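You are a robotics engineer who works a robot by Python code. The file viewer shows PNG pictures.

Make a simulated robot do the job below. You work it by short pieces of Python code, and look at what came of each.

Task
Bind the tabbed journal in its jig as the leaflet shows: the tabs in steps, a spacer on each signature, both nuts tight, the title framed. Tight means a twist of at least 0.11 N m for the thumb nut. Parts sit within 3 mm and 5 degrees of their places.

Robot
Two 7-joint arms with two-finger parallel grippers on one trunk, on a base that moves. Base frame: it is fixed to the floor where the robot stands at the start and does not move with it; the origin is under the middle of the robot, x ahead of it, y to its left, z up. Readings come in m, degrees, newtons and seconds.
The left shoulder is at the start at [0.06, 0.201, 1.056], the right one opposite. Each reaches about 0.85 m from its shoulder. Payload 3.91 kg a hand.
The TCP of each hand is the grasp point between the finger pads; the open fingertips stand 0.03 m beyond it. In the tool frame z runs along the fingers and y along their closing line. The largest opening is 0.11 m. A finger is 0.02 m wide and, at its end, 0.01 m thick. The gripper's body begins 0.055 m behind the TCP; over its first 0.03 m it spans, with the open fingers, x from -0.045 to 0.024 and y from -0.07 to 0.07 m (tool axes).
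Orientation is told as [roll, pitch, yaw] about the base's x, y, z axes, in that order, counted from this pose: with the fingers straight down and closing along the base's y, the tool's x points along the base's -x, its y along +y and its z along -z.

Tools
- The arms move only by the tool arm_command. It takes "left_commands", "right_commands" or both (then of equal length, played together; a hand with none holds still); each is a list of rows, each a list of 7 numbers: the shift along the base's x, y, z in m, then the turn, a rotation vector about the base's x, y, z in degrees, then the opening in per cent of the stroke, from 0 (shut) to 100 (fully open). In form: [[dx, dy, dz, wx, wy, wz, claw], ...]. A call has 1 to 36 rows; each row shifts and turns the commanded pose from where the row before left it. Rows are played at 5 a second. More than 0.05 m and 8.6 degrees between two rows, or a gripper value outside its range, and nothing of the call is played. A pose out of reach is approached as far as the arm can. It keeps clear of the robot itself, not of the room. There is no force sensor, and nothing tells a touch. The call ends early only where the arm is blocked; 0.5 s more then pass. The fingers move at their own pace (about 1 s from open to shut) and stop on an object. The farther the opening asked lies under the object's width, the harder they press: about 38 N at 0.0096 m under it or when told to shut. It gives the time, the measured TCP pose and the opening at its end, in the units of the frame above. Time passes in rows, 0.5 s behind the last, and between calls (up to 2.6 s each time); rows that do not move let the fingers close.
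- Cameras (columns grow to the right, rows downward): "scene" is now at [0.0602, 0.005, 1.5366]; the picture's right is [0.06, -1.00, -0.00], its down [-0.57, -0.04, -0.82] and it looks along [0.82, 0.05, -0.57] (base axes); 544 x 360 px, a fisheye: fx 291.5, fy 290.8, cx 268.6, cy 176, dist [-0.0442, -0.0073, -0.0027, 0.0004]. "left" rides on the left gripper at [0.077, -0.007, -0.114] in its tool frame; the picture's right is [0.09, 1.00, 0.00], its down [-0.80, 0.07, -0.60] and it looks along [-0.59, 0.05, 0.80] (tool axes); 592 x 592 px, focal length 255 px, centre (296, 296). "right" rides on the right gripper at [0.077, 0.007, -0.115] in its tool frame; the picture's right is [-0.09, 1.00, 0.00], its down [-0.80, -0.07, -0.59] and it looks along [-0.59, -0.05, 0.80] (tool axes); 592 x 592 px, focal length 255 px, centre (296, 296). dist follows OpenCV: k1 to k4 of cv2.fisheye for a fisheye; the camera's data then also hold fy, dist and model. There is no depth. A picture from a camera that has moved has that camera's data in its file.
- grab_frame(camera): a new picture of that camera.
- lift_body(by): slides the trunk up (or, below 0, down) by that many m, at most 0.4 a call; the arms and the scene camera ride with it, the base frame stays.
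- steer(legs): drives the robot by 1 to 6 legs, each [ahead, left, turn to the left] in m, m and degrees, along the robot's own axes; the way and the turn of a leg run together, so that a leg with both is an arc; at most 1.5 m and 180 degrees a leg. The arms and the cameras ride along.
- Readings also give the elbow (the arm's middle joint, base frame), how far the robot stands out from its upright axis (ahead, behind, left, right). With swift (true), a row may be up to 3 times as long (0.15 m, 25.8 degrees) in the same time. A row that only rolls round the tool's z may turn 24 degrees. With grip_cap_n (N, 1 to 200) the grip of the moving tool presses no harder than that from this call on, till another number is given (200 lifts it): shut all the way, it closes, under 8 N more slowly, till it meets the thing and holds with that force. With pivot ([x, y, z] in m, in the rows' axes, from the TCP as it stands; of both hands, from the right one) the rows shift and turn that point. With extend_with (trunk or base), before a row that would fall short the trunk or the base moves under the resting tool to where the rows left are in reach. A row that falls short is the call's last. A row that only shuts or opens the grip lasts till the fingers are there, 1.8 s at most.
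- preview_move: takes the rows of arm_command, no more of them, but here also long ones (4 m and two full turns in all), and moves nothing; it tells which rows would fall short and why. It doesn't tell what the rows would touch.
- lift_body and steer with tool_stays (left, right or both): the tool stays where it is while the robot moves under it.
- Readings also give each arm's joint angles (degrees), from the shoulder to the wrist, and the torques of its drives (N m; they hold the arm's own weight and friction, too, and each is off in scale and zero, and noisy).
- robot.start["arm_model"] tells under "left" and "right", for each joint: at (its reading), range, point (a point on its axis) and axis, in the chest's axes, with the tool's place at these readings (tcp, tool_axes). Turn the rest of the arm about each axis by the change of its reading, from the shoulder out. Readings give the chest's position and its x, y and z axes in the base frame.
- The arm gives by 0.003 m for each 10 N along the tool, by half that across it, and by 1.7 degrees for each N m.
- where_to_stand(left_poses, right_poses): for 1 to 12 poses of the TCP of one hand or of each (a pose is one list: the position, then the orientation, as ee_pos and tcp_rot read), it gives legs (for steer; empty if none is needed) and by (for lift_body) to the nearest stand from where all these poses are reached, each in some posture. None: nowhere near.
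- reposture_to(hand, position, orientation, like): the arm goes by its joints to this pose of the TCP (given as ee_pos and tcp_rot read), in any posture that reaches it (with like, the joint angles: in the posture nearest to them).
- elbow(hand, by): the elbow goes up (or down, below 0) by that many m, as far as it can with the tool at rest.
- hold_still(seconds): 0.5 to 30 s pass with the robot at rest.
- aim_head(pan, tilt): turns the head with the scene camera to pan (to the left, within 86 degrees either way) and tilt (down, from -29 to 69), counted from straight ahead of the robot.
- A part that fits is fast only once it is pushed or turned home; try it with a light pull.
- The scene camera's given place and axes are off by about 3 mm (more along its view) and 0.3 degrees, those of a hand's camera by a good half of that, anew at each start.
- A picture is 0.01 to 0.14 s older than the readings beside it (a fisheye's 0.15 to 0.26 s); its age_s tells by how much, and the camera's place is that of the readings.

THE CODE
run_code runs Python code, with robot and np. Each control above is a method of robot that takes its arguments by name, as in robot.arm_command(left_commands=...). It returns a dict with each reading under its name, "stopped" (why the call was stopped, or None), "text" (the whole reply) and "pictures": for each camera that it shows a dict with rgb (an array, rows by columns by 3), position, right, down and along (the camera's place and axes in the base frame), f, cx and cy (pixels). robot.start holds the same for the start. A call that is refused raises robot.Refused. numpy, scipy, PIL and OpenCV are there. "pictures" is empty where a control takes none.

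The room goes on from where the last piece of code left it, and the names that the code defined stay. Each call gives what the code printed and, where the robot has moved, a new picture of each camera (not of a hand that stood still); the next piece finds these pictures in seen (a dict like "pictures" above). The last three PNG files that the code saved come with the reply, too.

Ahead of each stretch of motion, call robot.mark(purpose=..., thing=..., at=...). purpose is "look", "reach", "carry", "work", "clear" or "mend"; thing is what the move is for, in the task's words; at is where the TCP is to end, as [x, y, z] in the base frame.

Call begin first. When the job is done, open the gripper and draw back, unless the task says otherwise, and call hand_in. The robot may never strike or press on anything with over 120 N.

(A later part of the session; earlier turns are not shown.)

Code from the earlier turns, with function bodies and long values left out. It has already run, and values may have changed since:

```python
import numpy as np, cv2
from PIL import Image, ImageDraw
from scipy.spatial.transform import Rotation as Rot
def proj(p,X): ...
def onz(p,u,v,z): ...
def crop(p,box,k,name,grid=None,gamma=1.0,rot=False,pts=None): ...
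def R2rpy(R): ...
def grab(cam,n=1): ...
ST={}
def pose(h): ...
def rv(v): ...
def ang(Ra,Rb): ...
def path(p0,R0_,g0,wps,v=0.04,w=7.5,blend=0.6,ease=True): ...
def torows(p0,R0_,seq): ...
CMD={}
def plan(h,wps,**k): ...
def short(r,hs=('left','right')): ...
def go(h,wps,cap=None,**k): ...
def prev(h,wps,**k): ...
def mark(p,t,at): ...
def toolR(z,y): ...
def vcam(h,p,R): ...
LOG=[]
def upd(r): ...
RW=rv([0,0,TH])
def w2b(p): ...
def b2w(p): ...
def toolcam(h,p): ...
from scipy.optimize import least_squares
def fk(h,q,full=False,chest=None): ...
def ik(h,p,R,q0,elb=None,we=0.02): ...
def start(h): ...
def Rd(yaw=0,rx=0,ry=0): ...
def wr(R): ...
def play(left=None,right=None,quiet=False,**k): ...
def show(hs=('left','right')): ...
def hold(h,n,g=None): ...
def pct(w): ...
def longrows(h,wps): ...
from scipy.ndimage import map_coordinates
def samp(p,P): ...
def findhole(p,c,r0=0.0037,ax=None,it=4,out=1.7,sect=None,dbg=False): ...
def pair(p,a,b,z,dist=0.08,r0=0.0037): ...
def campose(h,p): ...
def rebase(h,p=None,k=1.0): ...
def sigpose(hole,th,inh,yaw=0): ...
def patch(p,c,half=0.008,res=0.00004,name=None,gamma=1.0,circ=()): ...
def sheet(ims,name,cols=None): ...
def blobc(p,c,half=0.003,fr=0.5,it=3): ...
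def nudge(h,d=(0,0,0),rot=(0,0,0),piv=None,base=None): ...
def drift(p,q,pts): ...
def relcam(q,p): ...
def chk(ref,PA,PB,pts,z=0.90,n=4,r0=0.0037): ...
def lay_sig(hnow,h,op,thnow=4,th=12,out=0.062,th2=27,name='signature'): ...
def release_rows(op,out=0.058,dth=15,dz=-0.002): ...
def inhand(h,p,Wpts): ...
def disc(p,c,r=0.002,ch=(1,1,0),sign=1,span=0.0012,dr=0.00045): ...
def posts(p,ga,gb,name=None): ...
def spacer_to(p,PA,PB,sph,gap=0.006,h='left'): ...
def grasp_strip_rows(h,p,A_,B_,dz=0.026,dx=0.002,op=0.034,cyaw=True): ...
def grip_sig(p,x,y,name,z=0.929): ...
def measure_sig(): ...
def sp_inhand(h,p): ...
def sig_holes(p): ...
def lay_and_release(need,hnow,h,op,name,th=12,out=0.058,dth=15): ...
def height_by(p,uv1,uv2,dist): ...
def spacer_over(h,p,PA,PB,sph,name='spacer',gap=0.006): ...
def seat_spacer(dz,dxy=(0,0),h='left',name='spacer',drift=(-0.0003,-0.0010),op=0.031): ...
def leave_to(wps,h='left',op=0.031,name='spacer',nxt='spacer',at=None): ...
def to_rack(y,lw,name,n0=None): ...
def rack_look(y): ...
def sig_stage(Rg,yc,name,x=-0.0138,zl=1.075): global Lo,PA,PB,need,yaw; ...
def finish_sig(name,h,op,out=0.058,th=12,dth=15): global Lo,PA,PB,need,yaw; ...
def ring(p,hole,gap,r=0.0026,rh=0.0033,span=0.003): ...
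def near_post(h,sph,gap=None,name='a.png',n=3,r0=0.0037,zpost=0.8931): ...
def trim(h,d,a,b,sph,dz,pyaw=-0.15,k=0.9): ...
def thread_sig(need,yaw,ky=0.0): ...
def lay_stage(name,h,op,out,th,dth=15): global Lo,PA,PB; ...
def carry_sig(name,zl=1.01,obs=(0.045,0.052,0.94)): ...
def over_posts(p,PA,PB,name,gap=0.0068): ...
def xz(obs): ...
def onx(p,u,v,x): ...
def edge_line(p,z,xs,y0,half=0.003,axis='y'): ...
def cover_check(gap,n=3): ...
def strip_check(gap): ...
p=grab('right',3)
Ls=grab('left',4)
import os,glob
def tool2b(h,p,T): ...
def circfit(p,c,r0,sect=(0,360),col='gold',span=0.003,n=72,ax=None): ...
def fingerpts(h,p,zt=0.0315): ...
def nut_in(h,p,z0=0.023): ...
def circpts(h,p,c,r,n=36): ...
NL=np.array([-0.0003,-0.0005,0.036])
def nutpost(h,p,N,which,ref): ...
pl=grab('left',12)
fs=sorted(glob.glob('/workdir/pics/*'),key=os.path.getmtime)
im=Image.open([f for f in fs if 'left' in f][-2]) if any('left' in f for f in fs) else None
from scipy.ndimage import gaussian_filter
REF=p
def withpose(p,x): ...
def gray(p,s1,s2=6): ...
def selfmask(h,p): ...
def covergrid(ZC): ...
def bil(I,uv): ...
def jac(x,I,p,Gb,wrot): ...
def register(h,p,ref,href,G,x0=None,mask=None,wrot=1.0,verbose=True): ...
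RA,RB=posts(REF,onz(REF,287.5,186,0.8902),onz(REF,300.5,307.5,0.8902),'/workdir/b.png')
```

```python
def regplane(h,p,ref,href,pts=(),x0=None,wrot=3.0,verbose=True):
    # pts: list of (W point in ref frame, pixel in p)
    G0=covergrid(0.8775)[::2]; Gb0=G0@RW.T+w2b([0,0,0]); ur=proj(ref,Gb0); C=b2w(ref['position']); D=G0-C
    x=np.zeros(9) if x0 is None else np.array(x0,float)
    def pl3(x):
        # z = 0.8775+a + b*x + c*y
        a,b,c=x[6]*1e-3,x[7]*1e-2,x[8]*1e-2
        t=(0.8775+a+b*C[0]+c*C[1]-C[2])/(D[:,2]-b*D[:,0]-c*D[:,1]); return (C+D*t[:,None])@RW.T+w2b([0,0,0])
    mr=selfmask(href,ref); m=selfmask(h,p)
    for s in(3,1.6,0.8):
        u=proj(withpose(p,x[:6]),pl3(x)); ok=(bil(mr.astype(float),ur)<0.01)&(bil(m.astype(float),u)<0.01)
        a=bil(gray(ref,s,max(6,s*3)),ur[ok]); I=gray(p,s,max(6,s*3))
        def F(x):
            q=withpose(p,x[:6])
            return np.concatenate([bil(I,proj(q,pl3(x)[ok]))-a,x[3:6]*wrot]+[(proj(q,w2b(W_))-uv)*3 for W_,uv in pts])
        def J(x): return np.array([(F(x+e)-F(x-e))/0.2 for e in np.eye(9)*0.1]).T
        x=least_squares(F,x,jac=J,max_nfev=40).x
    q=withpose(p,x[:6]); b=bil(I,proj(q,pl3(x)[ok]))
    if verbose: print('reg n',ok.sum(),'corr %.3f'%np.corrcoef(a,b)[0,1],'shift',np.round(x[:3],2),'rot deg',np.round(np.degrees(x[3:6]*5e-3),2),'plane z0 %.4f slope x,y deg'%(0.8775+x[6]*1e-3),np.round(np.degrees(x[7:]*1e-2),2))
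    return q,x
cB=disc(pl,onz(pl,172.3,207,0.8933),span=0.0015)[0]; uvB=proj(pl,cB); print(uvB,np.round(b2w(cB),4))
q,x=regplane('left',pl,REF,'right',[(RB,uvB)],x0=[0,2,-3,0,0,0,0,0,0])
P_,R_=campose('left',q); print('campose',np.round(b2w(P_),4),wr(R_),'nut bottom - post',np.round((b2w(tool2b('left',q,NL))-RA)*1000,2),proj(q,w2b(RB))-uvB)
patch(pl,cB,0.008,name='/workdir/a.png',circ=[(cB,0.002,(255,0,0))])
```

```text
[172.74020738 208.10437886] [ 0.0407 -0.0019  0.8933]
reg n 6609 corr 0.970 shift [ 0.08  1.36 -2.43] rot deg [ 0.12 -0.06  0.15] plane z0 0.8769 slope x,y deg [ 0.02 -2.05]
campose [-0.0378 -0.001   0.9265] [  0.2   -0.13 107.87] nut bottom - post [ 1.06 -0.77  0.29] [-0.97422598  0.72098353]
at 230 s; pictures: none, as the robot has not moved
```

```python
PLANE=x[6:].copy()
def planegrid(PL):
    G0=covergrid(0.8775)[::2]; C=b2w(REF['position']); D=G0-C; a,b,c=PL[0]*1e-3,PL[1]*1e-2,PL[2]*1e-2
    t=(0.8775+a+b*C[0]+c*C[1]-C[2])/(D[:,2]-b*D[:,0]-c*D[:,1]); return C+D*t[:,None]
GPL=planegrid(PLANE)
PIC={}
def where(h,N,post,n=6,x0=None,tag=None):
    p=grab(h,n); p['open']=ST[h+'_opening']; PIC[tag or ST['clock']]=p
    q=register(h,p,REF,'right',GPL,x0=([0,1,-2.5,0,0,0] if h=='left' else [0,0,0,0,0,0]) if x0 is None else x0,wrot=3)
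    P_,R_=campose(h,q); print('tool',np.round(b2w(P_),4),wr(R_),'part - target mm',np.round((b2w(tool2b(h,q,N))-post)*1000,2))
    return p,q
PIC['pl230']=pl
p1,R1=nudge('left',(-0.0010,0.0007,0)); p2=p1+[0,0,-0.004]
mark('carry','thumb nut',p2)
play(left=torows(*CMD['left'],[(p1,R1,0),(p1+[0,0,-0.002],R1,0),(p2,R1,0)]))
pl,q=where('left',NL,RA); nut_in('left',pl,0.022)
```

```text
left W [-3.83e-02  8.00e-04  9.26e-01] [  0.2   0.  108.3] open 0.0231 | read-cmd mm [-0.4 -2.4  0.5] deg [0.14 0.04 0.3 ]
   q [-45.0, 42.1, -12.2, 104.2, -11.0, 46.6, 150.8] elbow [-0.207  0.159  1.346] tq [-5.07, -11.62, 2.15, -2.86, -0.13, 0.58, 0.04]
clock 230.7 chest [0.2936, -0.2659, 1.0556] [0.2923, -0.2643, 12.1]
reg n 6577 corr 0.967 shift [ 1.87 -0.78 -4.21] rot deg [ 0.01 -0.03  0.07]
tool [-3.880e-02 -5.000e-04  9.228e-01] [1.9000e-01 3.0000e-02 1.0827e+02] part - target mm [ 0.1  -0.4  -3.45]
0.021 top [ 0.14 -0.43 21.  ] 11.47 0.04 bottom [-2.53e+00 -1.00e-02  3.50e+01] 12.29 0.06
0.022 top [-0.42 -0.37 22.  ] 11.55 0.04 bottom [-3.    0.04 36.  ] 12.32 0.05
0.023 top [-0.99 -0.32 23.  ] 11.64 0.04 bottom [-3.45  0.09 37.  ] 12.34 0.06
at 231 s; pictures: scene, left
```

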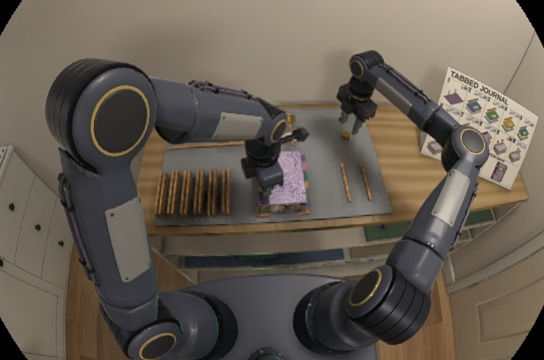

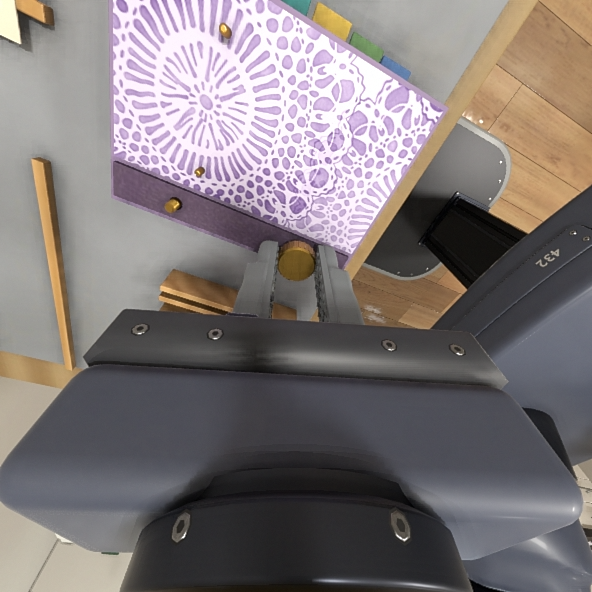

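```python
p1,R1=nudge('left',(0,0,-0.0035))
mark('carry','thumb nut',p1)
play(left=torows(*CMD['left'],[(p1+[0,0,0.0017],R1,0),(p1,R1,0)]))
pl,q=where('left',NL,RA); nut_in('left',pl,0.022); print(ST["left joints allow a turn about the tool's z of"])
```

```text
left W [-3.840e-02  5.000e-04  9.239e-01] [3.000e-01 1.000e-01 1.083e+02] open 0.0232 | read-cmd mm [-0.5 -2.7  1.9] deg [0.01 0.1  0.3 ]
   q [-44.9, 42.4, -12.2, 104.1, -10.9, 46.4, 150.7] elbow [-0.208  0.156  1.348] tq [-2.73, -8.54, 1.25, -1.64, -0.39, 0.43, -0.04]
clock 231.6 chest [0.2929, -0.2661, 1.0558] [0.2923, -0.2644, 12.1]
reg n 6540 corr 0.966 shift [-0.3   0.22 -3.32] rot deg [ 0.07 -0.01 -0.09]
tool [-0.0388 -0.0012  0.9215] [2.6000e-01 5.0000e-02 1.0822e+02] part - target mm [ 0.05 -1.09 -4.71]
0.021 top [-0.7  -0.37 21.  ] 11.25 0.04 bottom [-1.87 -0.09 35.  ] 11.48 0.07
0.022 top [-1.27 -0.32 22.  ] 11.33 0.04 bottom [-2.34 -0.05 36.  ] 11.51 0.07
0.023 top [-1.84 -0.27 23.  ] 11.42 0.04 bottom [-2.84 -0.   37.  ] 11.57 0.07
[360.0, -80.0]
at 232 s; pictures: scene
```

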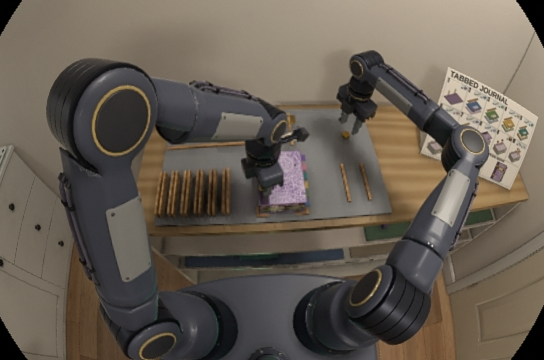

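```python
def rollrows(h,deg,dz,g,first=12):
    n=int(np.ceil((abs(deg)-2*first)/23.8)); st=[first]+[(abs(deg)-2*first)/n]*n+[first]
    ax=CMD[h][1][:,2]*np.sign(deg)
    return [[0,0,dz*s/abs(deg),*map(float,ax*s),g] for s in st]
rows=rollrows('left',312,-0.001,0)
mark('work','thumb nut',CMD['left'][0]+[0,0,-0.001])
try:
    play(left=rows)
    pl,q=where('left',NL,RA); nut_in('left',pl,0.022); print(ST["left joints allow a turn about the tool's z of"])
except robot.Refused as e: print('refused',e)
```

```text
left W [-0.037   0.0017  0.922 ] [  0.2  -0.2 156.4] open 0.0231 | read-cmd mm [ 1.  -1.6  1. ] deg [0.1  0.11 0.4 ]
   q [1.6, 56.5, 53.1, 104.1, -61.8, 71.4, -123.1] elbow [-0.087  0.295  1.232] tq [-5.81, -11.17, 6.4, -1.19, -0.08, 0.05, -0.06]
clock 234.9 chest [0.2935, -0.2657, 1.0556] [0.2923, -0.2644, 12.1]
reg n 5941 corr 0.970 shift [-0.41 -0.96 -4.06] rot deg [0.02 0.12 0.1 ]
tool [-3.810e-02 -7.000e-04  9.199e-01] [ 1.4000e-01 -2.2000e-01  1.5645e+02] part - target mm [ 0.19 -0.46 -6.33]
0.021 top [-0.81 -0.11 21.  ] 11.33 0.03 bottom [-2.93  0.06 35.  ] 12.43 0.06
0.022 top [-1.38 -0.05 22.  ] 11.42 0.03 bottom [-3.41  0.12 36.  ] 12.48 0.05
0.023 top [-1.95 -0.   23.  ] 11.5 0.03 bottom [-3.88  0.18 37.  ] 12.51 0.07
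[50.0, -360.0]
at 235 s; pictures: scene, left
```

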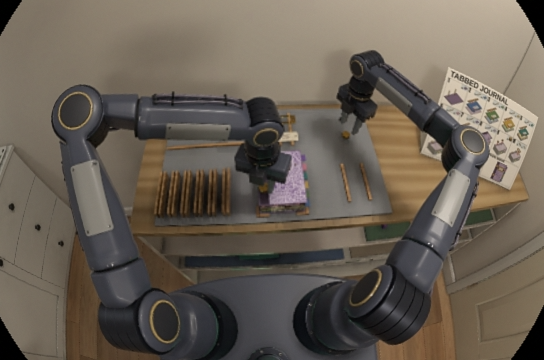

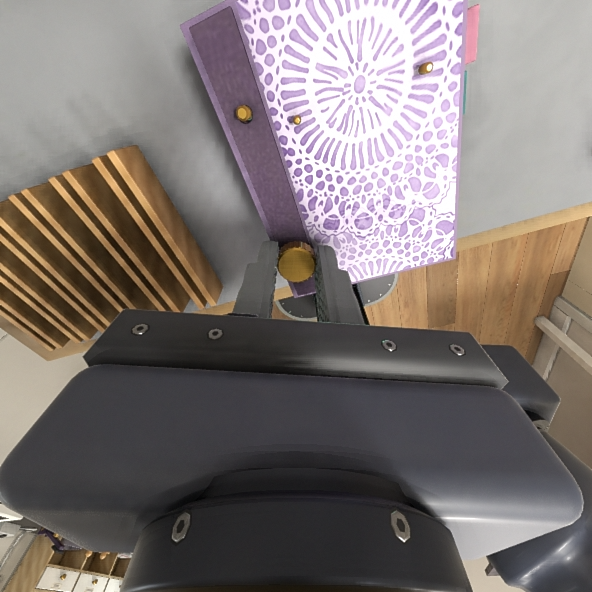

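```python
g=pct(0.032)
mark('work','thumb nut',CMD['left'][0])
play(left=hold('left',1,g)+rollrows('left',-324,0.0005,g))
def nutfree(h,p,q,z0,r0=0.012):
    # outline of the free nut: far rim of the top and the two flanks -> centre in tool frame at the post's axis
    P_,R_=campose(h,q); out=[]
    for z in(z0-0.001,z0,z0+0.001):
        c,r,e=circfit(q,w2b([*POST[:2],z]),r0,sect=(90,270),span=0.002,ax=R_[:,:2]); print(round(z,4),'nut-post',np.round((b2w(c)-POST)[:2]*1000,2),round(r,2),round(e,2))
POST=RA
pl,q=where('left',[0,-0.0004,0.036],RA); nutfree('left',pl,q,0.898)
crop(pl,(240,215,350,305),9,'/workdir/a.png',grid=10,gamma=0.8)
```

```text
left W [-0.0387  0.001   0.92  ] [  0.5   0.  120.2] open 0.0323 | read-cmd mm [-0.8 -2.3 -1.5] deg [-0.05  0.28  0.2 ]
   q [-46.6, 43.1, -14.8, 104.4, -8.3, 45.5, 160.5] elbow [-0.208  0.148  1.348] tq [-4.78, -11.68, 2.54, -3.63, -0.13, 0.27, -0.04]
clock 239.0 chest [0.2934, -0.2659, 1.0562] [0.2923, -0.2643, 12.1]
reg n 6340 corr 0.963 shift [-0.33 -1.19 -3.12] rot deg [0.02 0.01 0.18]
tool [-3.920e-02 -4.000e-04  9.176e-01] [ 3.5000e-01 -9.0000e-02  1.2029e+02] part - target mm [-0.51 -0.54 -8.58]
0.897 nut-post [-0.81  0.08] 11.78 0.06
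0.898 nut-post [-0.47 -0.39] 11.7 0.06
0.899 nut-post [-0.13 -0.85] 11.61 0.06
at 239 s; pictures: scene, left, a.png
```

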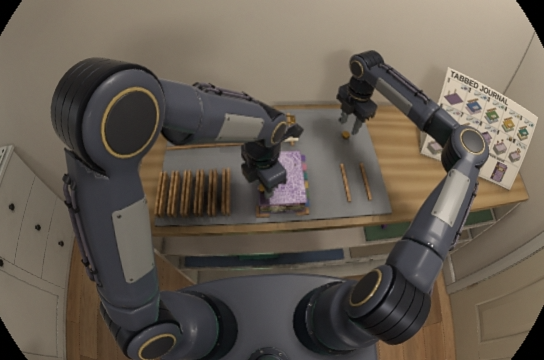

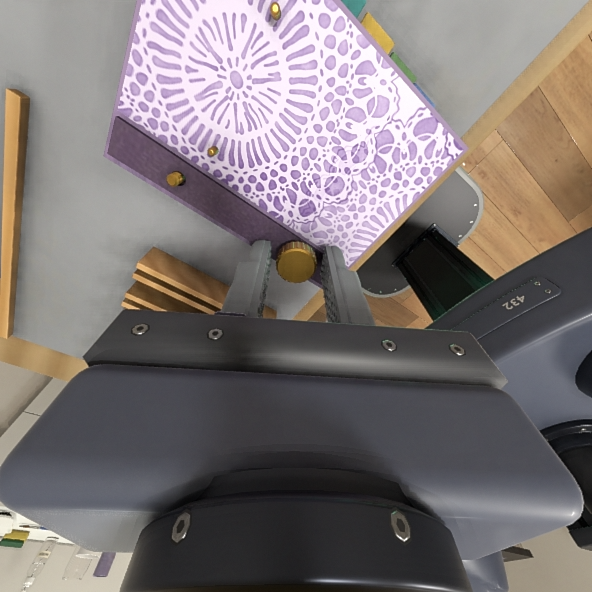

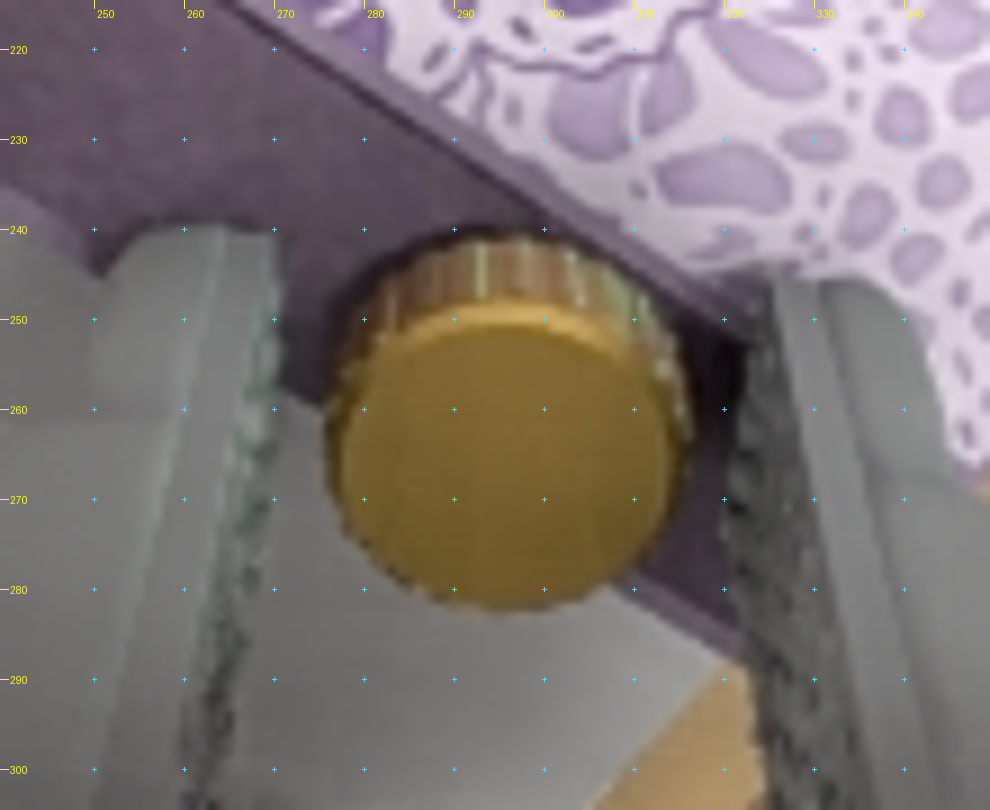

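```python
mark('work','thumb nut',CMD['left'][0]+[0,0,-0.002])
play(left=hold('left',1,0)+rollrows('left',336,-0.002,0))
pl,q=where('left',[0,-0.0004,0.036],RA); nutfree('left',pl,q,0.896)
def tq(h,n=6):
    v=[robot.grab_frame(camera=h)[h+'_joint torques'] for i in range(n)]; print(np.round(np.mean(v,0),3),np.round(np.std(v,0),3))
try: tq('left')
except Exception as e: print('no',e)
```

```text
left W [-0.0387  0.0014  0.921 ] [ 4.00e-01 -1.00e-01  1.44e+02] open 0.0234 | read-cmd mm [-0.8 -1.8  1.5] deg [-0.06  0.17  0.  ]
   q [2.3, 57.3, 54.2, 104.5, -62.9, 71.7, -134.7] elbow [-0.084  0.296  1.22 ] tq [-6.71, -11.74, 7.16, -1.62, -0.08, -0.09, -0.03]
clock 243.7 chest [0.2949, -0.2656, 1.0543] [0.2923, -0.2643, 12.1]
reg n 6125 corr 0.965 shift [-0.85 -0.44 -4.06] rot deg [0.04 0.05 0.04]
tool [-3.920e-02 -5.000e-04  9.164e-01] [  0.36  -0.   143.98] part - target mm [-0.53 -0.65 -9.84]
0.895 nut-post [-2.03  0.08] 11.71 0.09
0.896 nut-post [-1.53 -0.21] 11.62 0.09
0.897 nut-post [-1.02 -0.5 ] 11.54 0.09
no 'left_joint torques'
at 244 s; pictures: scene, left
```

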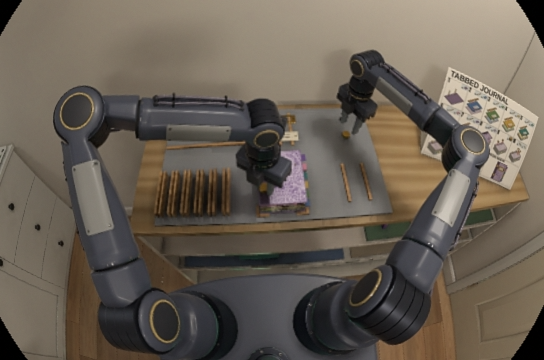

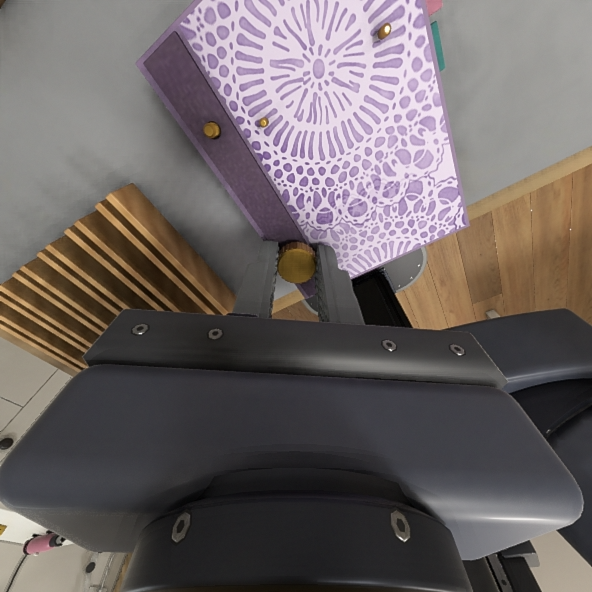

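```python
g=pct(0.031)
mark('work','thumb nut',CMD['left'][0])
play(left=hold('left',1,g)+rollrows('left',-336,0.0015,g))
pl,q=where('left',[0,-0.0004,0.036],RA); nutfree('left',pl,q,0.896)
a=crop(pl,(260,225,335,300),8,None,grid=10,gamma=0.8)
play(left=hold('left',1,0)+rollrows('left',336,-0.002,0))
pl,q=where('left',[0,-0.0004,0.036],RA); nutfree('left',pl,q,0.895)
b=crop(pl,(260,225,335,300),8,None,grid=10,gamma=0.8); sheet([a,b],'/workdir/a.png',2)
```

```text
left W [-0.0374  0.0023  0.9219] [  0.4   0.  120.3] open 0.031 | read-cmd mm [ 0.6 -1.   0.9] deg [-0.   0.2  0.3]
   q [-47.8, 43.2, -16.4, 104.4, -6.9, 45.4, 159.3] elbow [-0.212  0.144  1.348] tq [-4.16, -11.05, 2.0, -3.88, -0.05, 0.26, -0.04]
clock 248.5 chest [0.2944, -0.2651, 1.0572] [0.2923, -0.2643, 12.1]
reg n 6363 corr 0.964 shift [-0.05 -0.68 -4.05] rot deg [ 0.02 -0.03 -0.22]
tool [-3.890e-02  2.000e-04  9.178e-01] [ 3.3000e-01 -1.1000e-01  1.2009e+02] part - target mm [-0.14  0.04 -8.38]
0.895 nut-post [-1.53  0.5 ] 11.91 0.07
0.896 nut-post [-1.19  0.04] 11.82 0.07
0.897 nut-post [-0.85 -0.42] 11.73 0.07
left W [-0.0389  0.001   0.9198] [ 1.000e-01 -2.000e-01  1.439e+02] open 0.0234 | read-cmd mm [-1.  -2.2  0.8] deg [ 0.24  0.07 -0.1 ]
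   q [1.8, 56.9, 53.3, 104.4, -62.4, 71.5, -135.0] elbow [-0.089  0.294  1.225] tq [-6.25, -11.8, 6.94, -2.13, 0.01, -0.13, -0.05]
clock 253.2 chest [0.2944, -0.266, 1.0551] [0.2923, -0.2643, 12.1]
reg n 6157 corr 0.965 shift [-0.28 -0.79 -3.13] rot deg [-0.01  0.05  0.04]
tool [-0.0393  0.      0.9167] [ 7.0000e-02 -1.9000e-01  1.4396e+02] part - target mm [-0.58  0.11 -9.5 ]
0.894 nut-post [-1.81  0.53] 11.67 0.07
0.895 nut-post [-1.32  0.24] 11.58 0.07
0.896 nut-post [-0.83 -0.05] 11.5 0.07
at 253 s; pictures: scene, a.png
```

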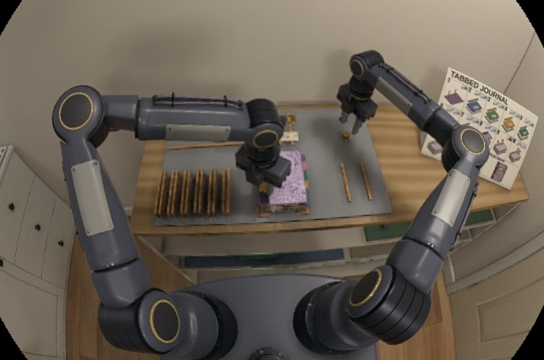

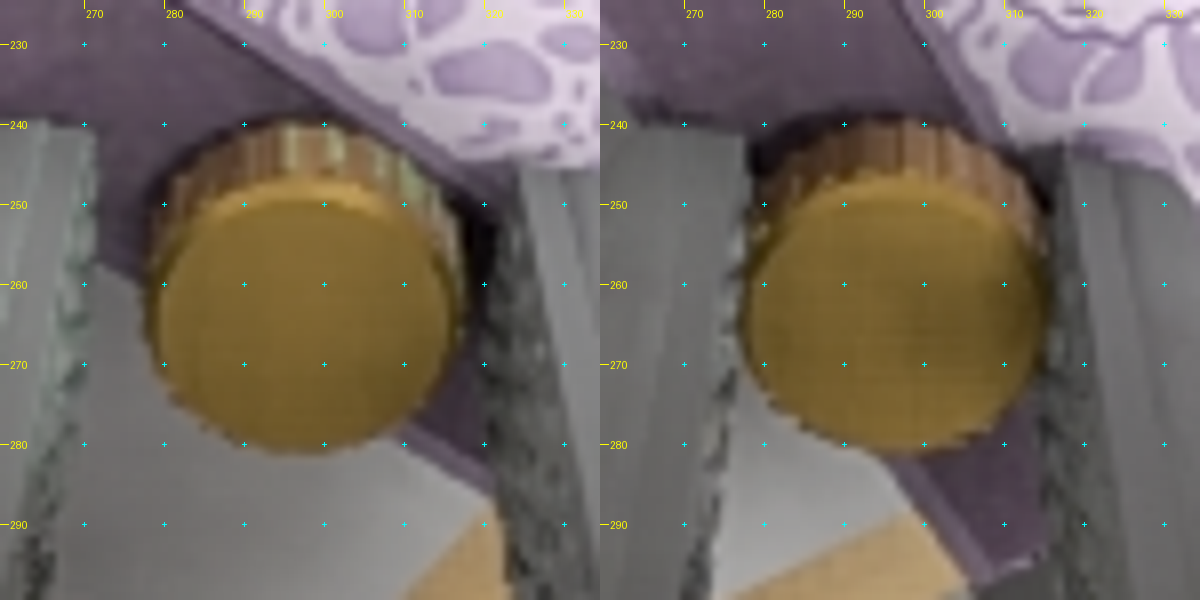

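```python
mark('work','thumb nut',CMD['left'][0])
play(left=hold('left',1,g)+rollrows('left',-336,0.0015,g))
pl,q=where('left',[0,-0.0004,0.036],RA); nutfree('left',pl,q,0.895)
a=crop(pl,(260,225,335,300),8,None,grid=10,gamma=0.8)
play(left=hold('left',1,0)+rollrows('left',336,-0.002,0))
pl,q=where('left',[0,-0.0004,0.036],RA); nutfree('left',pl,q,0.894)
b=crop(pl,(260,225,335,300),8,None,grid=10,gamma=0.8); sheet([a,b],'/workdir/a.png',2)
```

```text
left W [-0.0382  0.001   0.9213] [  0.6  -0.  120.4] open 0.0314 | read-cmd mm [-0.3 -2.3  0.8] deg [-0.1   0.37  0.4 ]
   q [-47.7, 43.2, -16.3, 104.1, -6.8, 45.8, 159.3] elbow [-0.211  0.144  1.345] tq [-4.95, -10.91, 1.96, -3.52, 0.01, 0.27, 0.0]
clock 257.4 chest [0.2943, -0.2665, 1.0553] [0.2923, -0.2643, 12.1]
reg n 6343 corr 0.964 shift [-0.81 -1.21 -3.2 ] rot deg [ 0.02 -0.01 -0.41]
tool [-3.850e-02 -5.000e-04  9.184e-01] [ 4.9000e-01 -4.0000e-02  1.2006e+02] part - target mm [ 0.2  -0.73 -7.8 ]
0.894 nut-post [-1.21  1.04] 11.8 0.05
0.895 nut-post [-0.88  0.58] 11.72 0.05
0.896 nut-post [-0.54  0.12] 11.63 0.05
left W [-0.0384  0.0017  0.9209] [  0.2  -0.3 144.3] open 0.0231 | read-cmd mm [-0.5 -1.6  2.4] deg [0.21 0.21 0.3 ]
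   q [1.7, 57.2, 53.3, 104.3, -62.4, 71.5, -134.7] elbow [-0.087  0.295  1.226] tq [-5.72, -11.73, 7.35, -1.77, -0.24, -0.24, -0.07]
clock 262.0 chest [0.2949, -0.2649, 1.0559] [0.2923, -0.2643, 12.1]
reg n 6122 corr 0.965 shift [-0.02 -0.92 -3.9 ] rot deg [-0.    0.03 -0.11]
tool [-3.880e-02 -8.000e-04  9.172e-01] [ 1.1000e-01 -3.6000e-01  1.4417e+02] part - target mm [-0.24 -0.73 -9.02]
0.893 nut-post [-2.25  0.19] 11.64 0.07
0.894 nut-post [-1.76 -0.1 ] 11.56 0.07
0.895 nut-post [-1.26 -0.39] 11.48 0.07
at 262 s; pictures: scene, a.png
```

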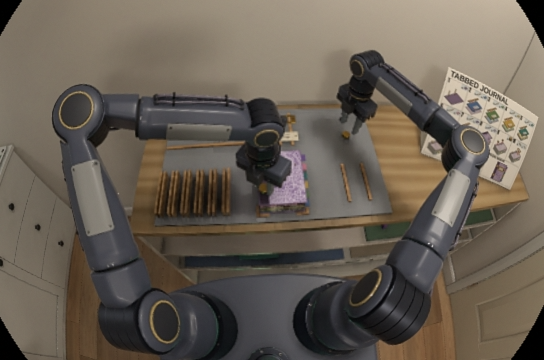

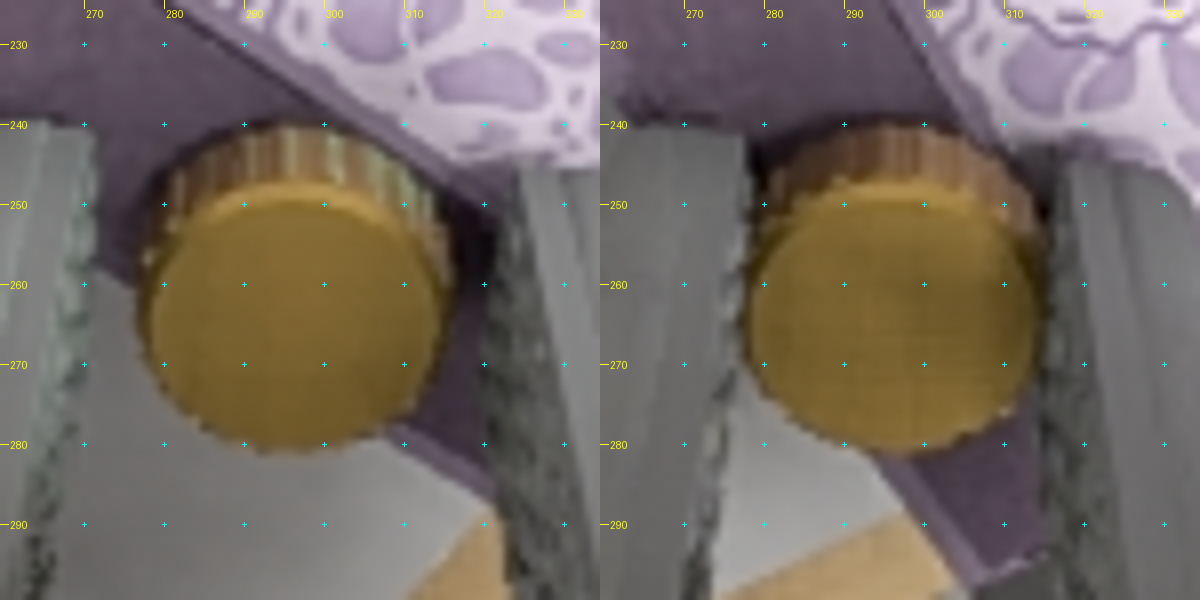

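```python
print(list(PIC.keys()))
REG={}
for k,p_ in PIC.items():
    q_=register('left',p_,REF,'right',GPL,x0=[0,0,-3,0,0,0],wrot=3,verbose=False); REG[k]=q_
    c,s=disc(q_,w2b(RB),span=0.0012); P_,R_=campose('left',q_)
    print(k,'yaw',wr(R_)[2],'tool',np.round(b2w(P_),4),'back post err',np.round((b2w(c)-RB)[:2]*1000,2),round(s,1))
ims=[patch(REG[k],w2b([*RB[:2],0.880]),0.008,4e-5,None,0.8,[(w2b([*RB[:2],0.880]),0.0037,(255,0,0))]) for k in list(PIC)[1:]]+[patch(REF,w2b([*RB[:2],0.880]),0.008,4e-5,None,0.8,[(w2b([*RB[:2],0.880]),0.0037,(255,0,0))])]
sheet(ims,'/workdir/a.png',4)
crop(Ls,(0,0,130,230),6,'/workdir/b.png',grid=20,gamma=0.6)
```

```text
['pl230', 230.7, 231.6, 234.9, 239.0, 243.7, 248.5, 253.2, 257.4, 262.0]
pl230 yaw 107.87 tool [-3.770e-02 -9.000e-04  9.265e-01] back post err [-0.52 -0.71] 7.1
230.7 yaw 108.27 tool [-3.880e-02 -5.000e-04  9.228e-01] back post err [-0.37  0.24] 5.0
231.6 yaw 108.22 tool [-0.0388 -0.0012  0.9215] back post err [-0.58 -1.03] 7.0
234.9 yaw 156.45 tool [-3.810e-02 -7.000e-04  9.199e-01] back post err [-0.3  -0.97] 11.5
239.0 yaw 120.29 tool [-3.920e-02 -4.000e-04  9.176e-01] back post err [-0.4  -1.01] 5.9
243.7 yaw 143.98 tool [-3.920e-02 -5.000e-04  9.164e-01] back post err [-0.7  -1.05] 8.1
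248.5 yaw 120.09 tool [-3.890e-02  2.000e-04  9.178e-01] back post err [-0.81 -1.07] 6.9
253.2 yaw 143.96 tool [-0.0393  0.      0.9167] back post err [-0.33 -0.71] 7.8
257.4 yaw 120.06 tool [-3.850e-02 -5.000e-04  9.184e-01] back post err [-0.43 -0.83] 7.2
262.0 yaw 144.17 tool [-3.880e-02 -8.000e-04  9.172e-01] back post err [-0.69 -1.02] 8.4
at 262 s; pictures: a.png, b.png
```

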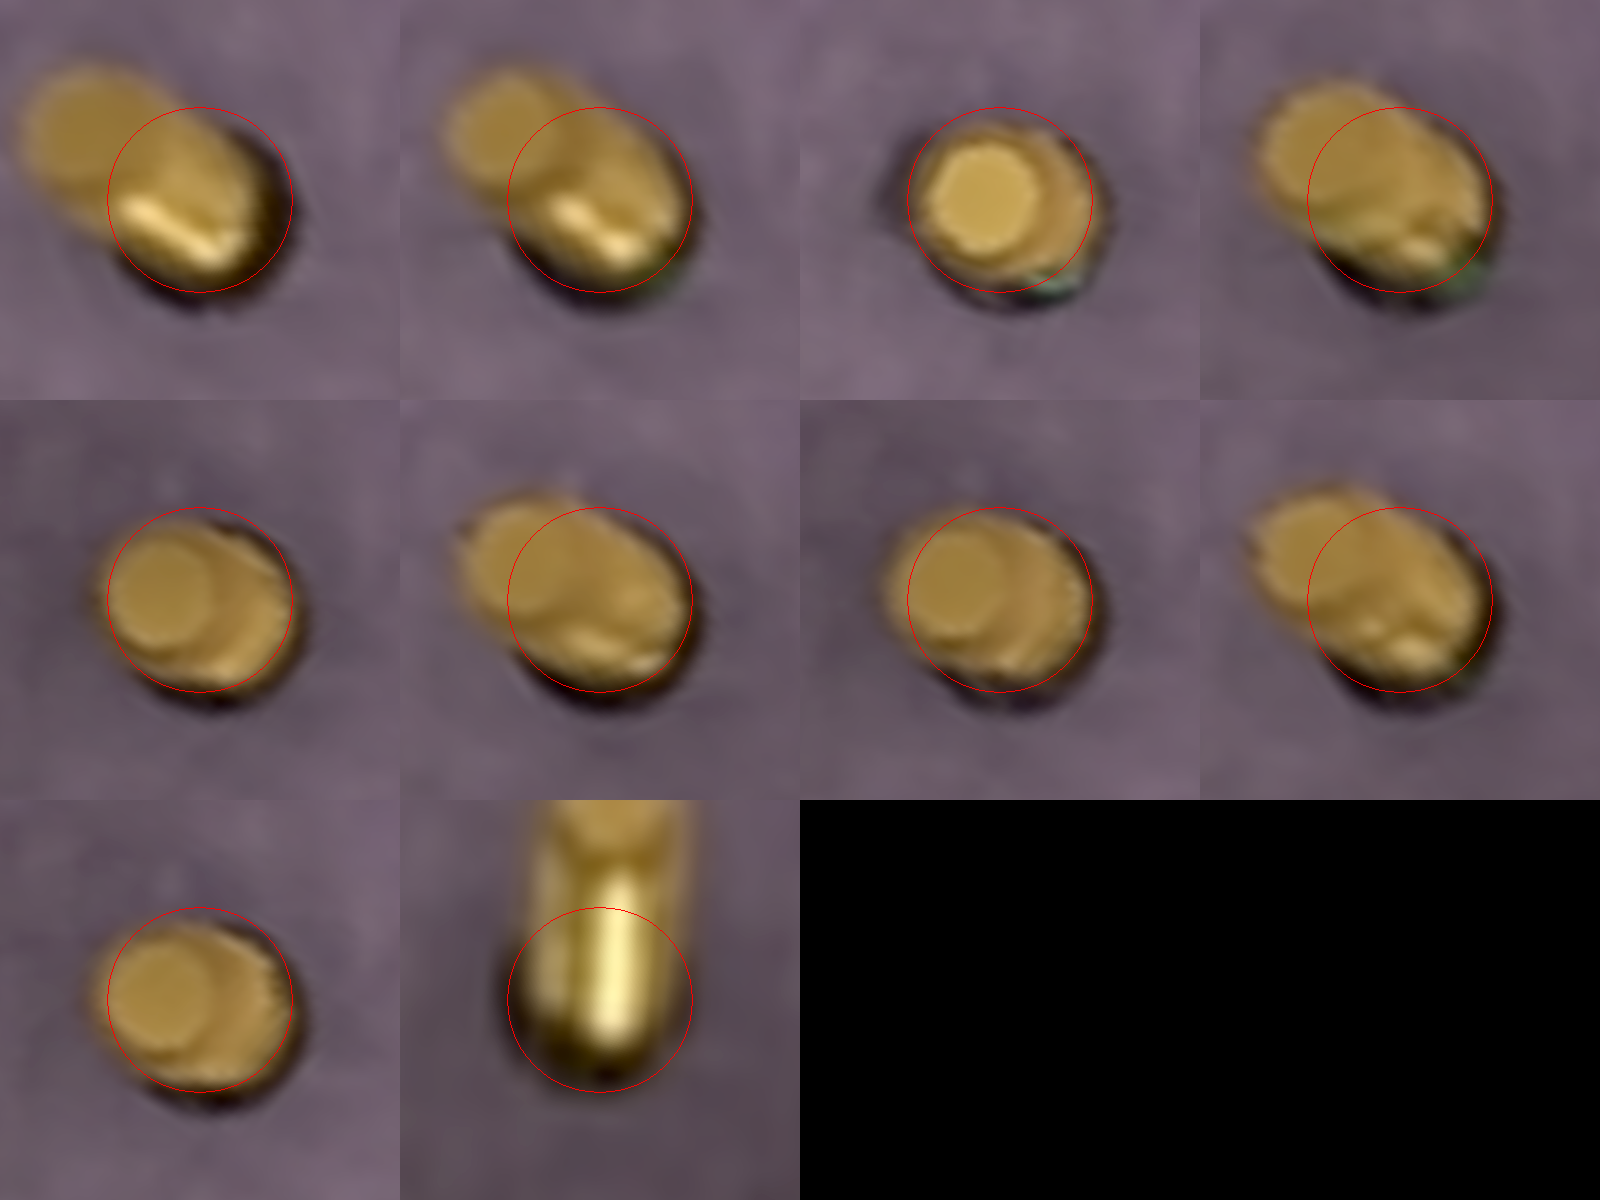

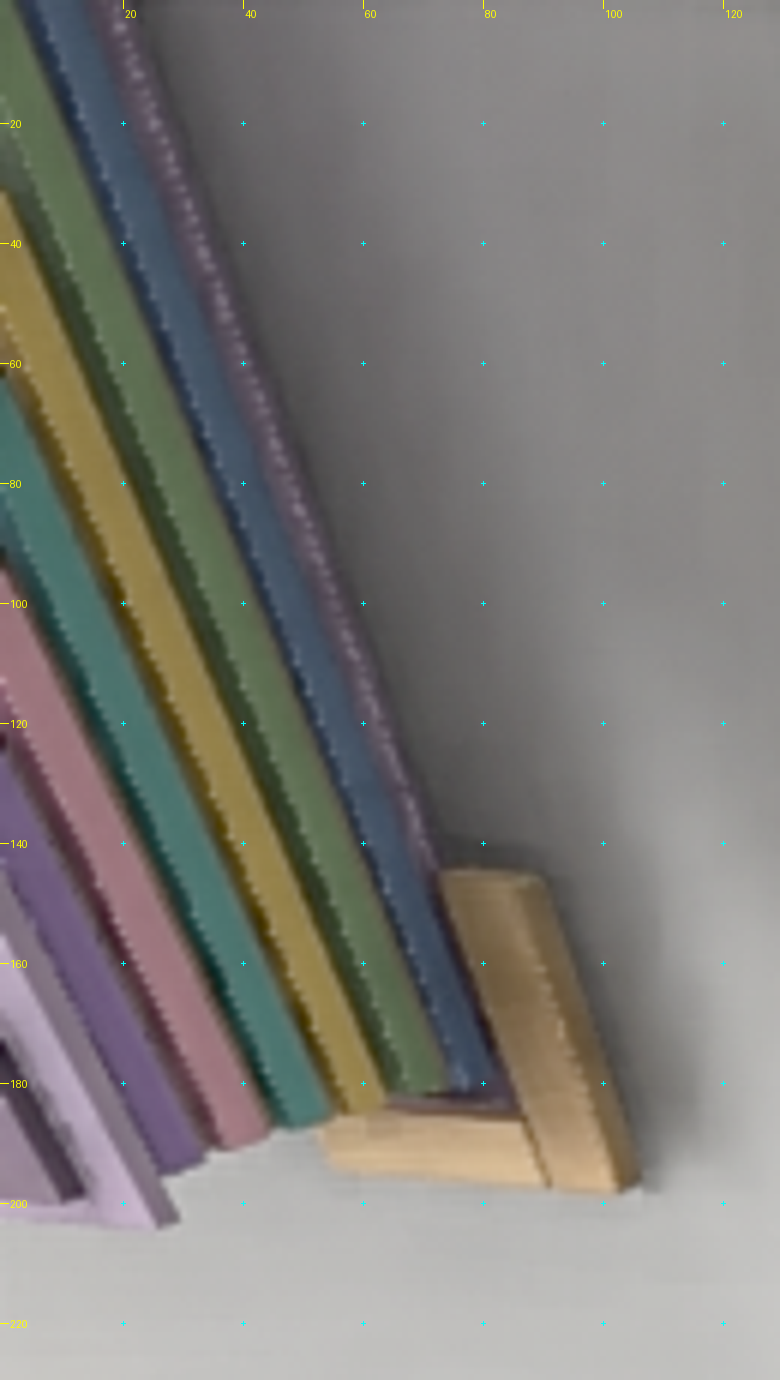

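```python
def nutz(h,q,post,other,z=0.896):
    P_,R_=campose(h,q); e=b2w(disc(q,w2b(other),span=0.0016)[0])-other; e[2]=0
    c,r,res_=circfit(q,w2b([*(post+e)[:2],z]),0.012,sect=(120,240),span=0.002,ax=R_[:,:2])
    u=-(RW.T@R_[:,0]); far=((b2w(c)-post-e)@u)*1000+r
    print('ref err',np.round(e[:2]*1000,2),'far rim %.2f'%far,'-> rim z %.4f'%(z+(far-12)/0.655e3))
for k in(239.0,248.5,257.4): nutz('left',REG[k],RA,RB)
for k in(231.6,234.9,243.7,253.2,262.0): nutz('left',REG[k],RA,RB)
def cycle(h,post,other,back=336,fwd=336,up=0.0012,down=-0.002,op=0.031):
    g=pct(op); mark('work','thumb nut',CMD[h][0]+[0,0,up+down])
    play(**{h:hold(h,1,g)+rollrows(h,-back,up,g)},quiet=True); print('open  tq',ST[h+'_joint torques'],'q7',ST[h+'_joint angles'][6])
    p,q=where(h,[0,-0.0004,0.036],post); nutz(h,q,post,other)
    a=crop(p,(260,225,335,300),8,None,grid=10,gamma=0.8)
    play(**{h:hold(h,1,0)+rollrows(h,fwd,down,0)})
    p,q=where(h,[0,-0.0004,0.036],post); nutz(h,q,post,other)
    b=crop(p,(260,225,335,300),8,None,grid=10,gamma=0.8); sheet([a,b],'/workdir/a.png',2)
cycle('left',RA,RB)
```

```text
ref err [-0.39 -1.01] far rim 13.56 -> rim z 0.8984
ref err [-0.81 -1.15] far rim 12.99 -> rim z 0.8975
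ref err [-0.43 -0.83] far rim 12.47 -> rim z 0.8967
ref err [-0.58 -1.08] far rim 14.38 -> rim z 0.8996
ref err [-0.3  -0.98] far rim 13.47 -> rim z 0.8982
ref err [-0.7  -1.09] far rim 12.75 -> rim z 0.8971
ref err [-0.33 -0.71] far rim 12.24 -> rim z 0.8964
ref err [-0.69 -1.05] far rim 11.62 -> rim z 0.8954
open  tq [-4.61, -10.71, 1.69, -3.89, 0.04, 0.26, 0.02] q7 157.8
reg n 6355 corr 0.965 shift [ 0.02 -0.44 -3.64] rot deg [ 0.01 -0.03 -0.26]
tool [-3.890e-02 -7.000e-04  9.193e-01] [4.8000e-01 3.0000e-02 1.1992e+02] part - target mm [-0.25 -0.96 -6.93]
ref err [-0.79 -1.  ] far rim 11.81 -> rim z 0.8957
left W [-0.0382  0.0017  0.9203] [ 5.000e-01 -1.000e-01  1.444e+02] open 0.0238 | read-cmd mm [-0.2 -1.5  2.6] deg [-0.15  0.22  0.4 ]
   q [2.2, 57.0, 53.5, 104.5, -62.4, 71.2, -134.8] elbow [-0.087  0.297  1.224] tq [-6.4, -12.27, 6.45, -0.57, 0.26, 0.36, -0.04]
clock 270.7 chest [0.2942, -0.265, 1.056] [0.2924, -0.2643, 12.1]
reg n 6121 corr 0.966 shift [-0.31 -0.7  -3.5 ] rot deg [0.01 0.09 0.37]
tool [-0.0389 -0.      0.9169] [ 4.9000e-01 -1.1000e-01  1.4476e+02] part - target mm [-0.33 -0.2  -9.34]
ref err [-0.37 -1.12] far rim 11.64 -> rim z 0.8954
at 271 s; pictures: scene, a.png
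```

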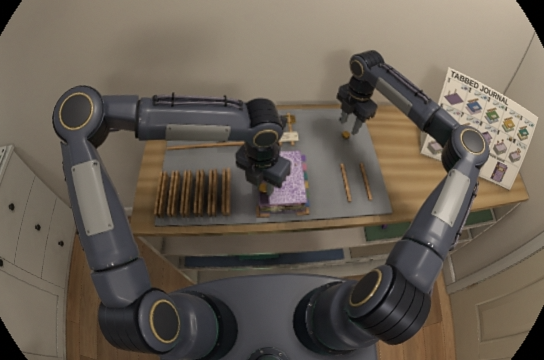

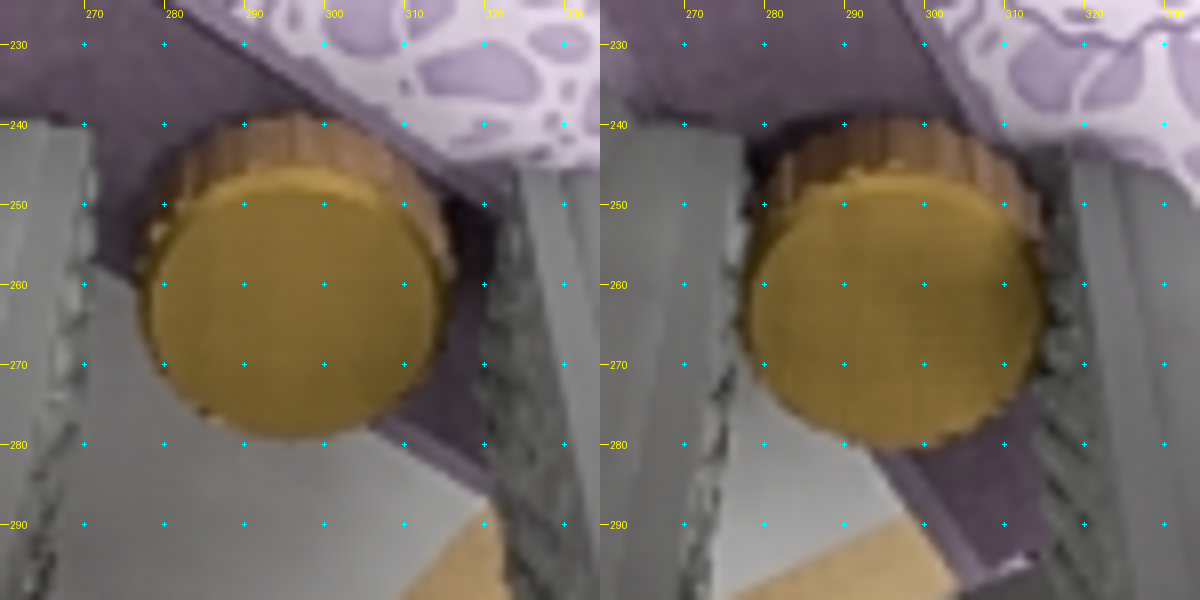

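```python
print(ST["left joints allow a turn about the tool's z of"])
mark('work','thumb nut',CMD['left'][0])
ax=CMD['left'][1][:,2]
play(left=hold('left',2,0)+[[0,0,0,*map(float,ax*s),0] for s in(8,12)],grip_cap_n=24)
pl,q=where('left',[0,-0.0004,0.036],RA); nutz('left',q,RA,RB)
a=crop(PIC[270.7],(260,225,335,300),8,None,grid=10,gamma=0.8); b=crop(pl,(260,225,335,300),8,None,grid=10,gamma=0.8); sheet([a,b],'/workdir/a.png',2)
```

```text
[40.0, -360.0]
left W [-0.0383  0.0017  0.9199] [  0.3  -0.3 124.5] open 0.023 | read-cmd mm [-0.3 -1.5  2.2] deg [0.28 0.27 0.5 ]
   q [3.0, 58.5, 55.5, 104.3, -64.0, 73.3, -153.6] elbow [-0.08   0.298  1.218] tq [-6.74, -11.61, 7.69, -1.52, 0.03, -0.01, -0.18]
clock 271.9 chest [0.2934, -0.2643, 1.0552] [0.2923, -0.2643, 12.1]
reg n 6348 corr 0.963 shift [-0.42 -0.78 -2.74] rot deg [ 0.08 -0.01  0.7 ]
tool [-3.910e-02  2.000e-04  9.166e-01] [  0.28  -0.3  125.18] part - target mm [-0.41  0.19 -9.64]
ref err [-0.48 -1.28] far rim 11.97 -> rim z 0.8960
at 272 s; pictures: scene, left, a.png
```

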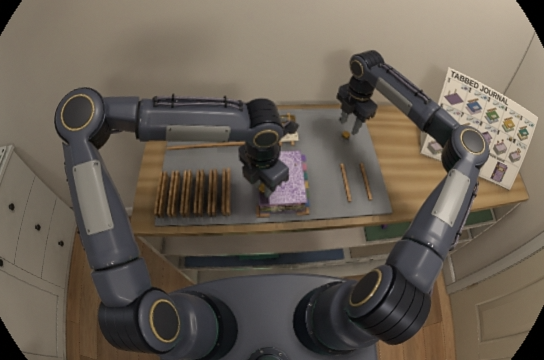

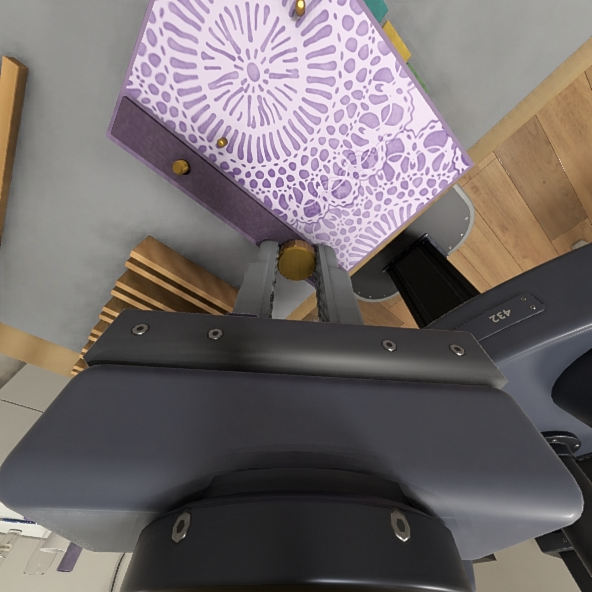

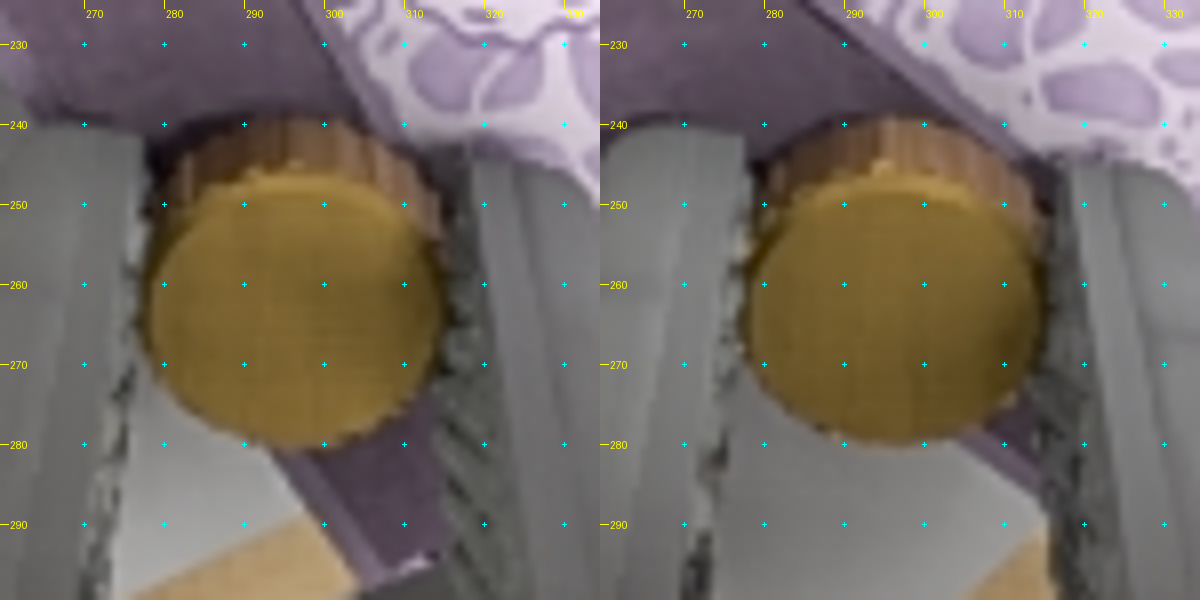

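```python
print(ST["left joints allow a turn about the tool's z of"])
mark('work','thumb nut',CMD['left'][0])
ax=CMD['left'][1][:,2]
play(left=[[0,0,0,*map(float,ax*s),0] for s in(15,)],grip_cap_n=28)
pl,q=where('left',[0,-0.0004,0.036],RA); nutz('left',q,RA,RB)
a=crop(PIC[271.9],(260,225,335,300),8,None,grid=10,gamma=0.8); b=crop(pl,(260,225,335,300),8,None,grid=10,gamma=0.8); sheet([a,b],'/workdir/a.png',2)
```

```text
[20.0, -360.0]
left W [-0.0382  0.0017  0.92  ] [ 5.000e-01 -1.000e-01  1.093e+02] open 0.023 | read-cmd mm [-0.2 -1.5  2.3] deg [0.13 0.36 0.3 ]
   q [4.4, 60.1, 57.8, 104.2, -65.5, 75.1, -168.1] elbow [-0.074  0.3    1.206] tq [-5.8, -12.78, 7.86, -1.35, -0.11, 0.31, -0.18]
clock 272.6 chest [0.2934, -0.2646, 1.0549] [0.2923, -0.2643, 12.1]
reg n 6499 corr 0.963 shift [ 0.84  1.1  -2.81] rot deg [ 0.04 -0.01  0.32]
tool [-3.900e-02  2.000e-04  9.167e-01] [ 3.7000e-01 -1.0000e-01  1.0972e+02] part - target mm [-0.31  0.07 -9.56]
ref err [-0.51 -1.07] far rim 12.21 -> rim z 0.8963
at 273 s; pictures: scene, left, a.png
```

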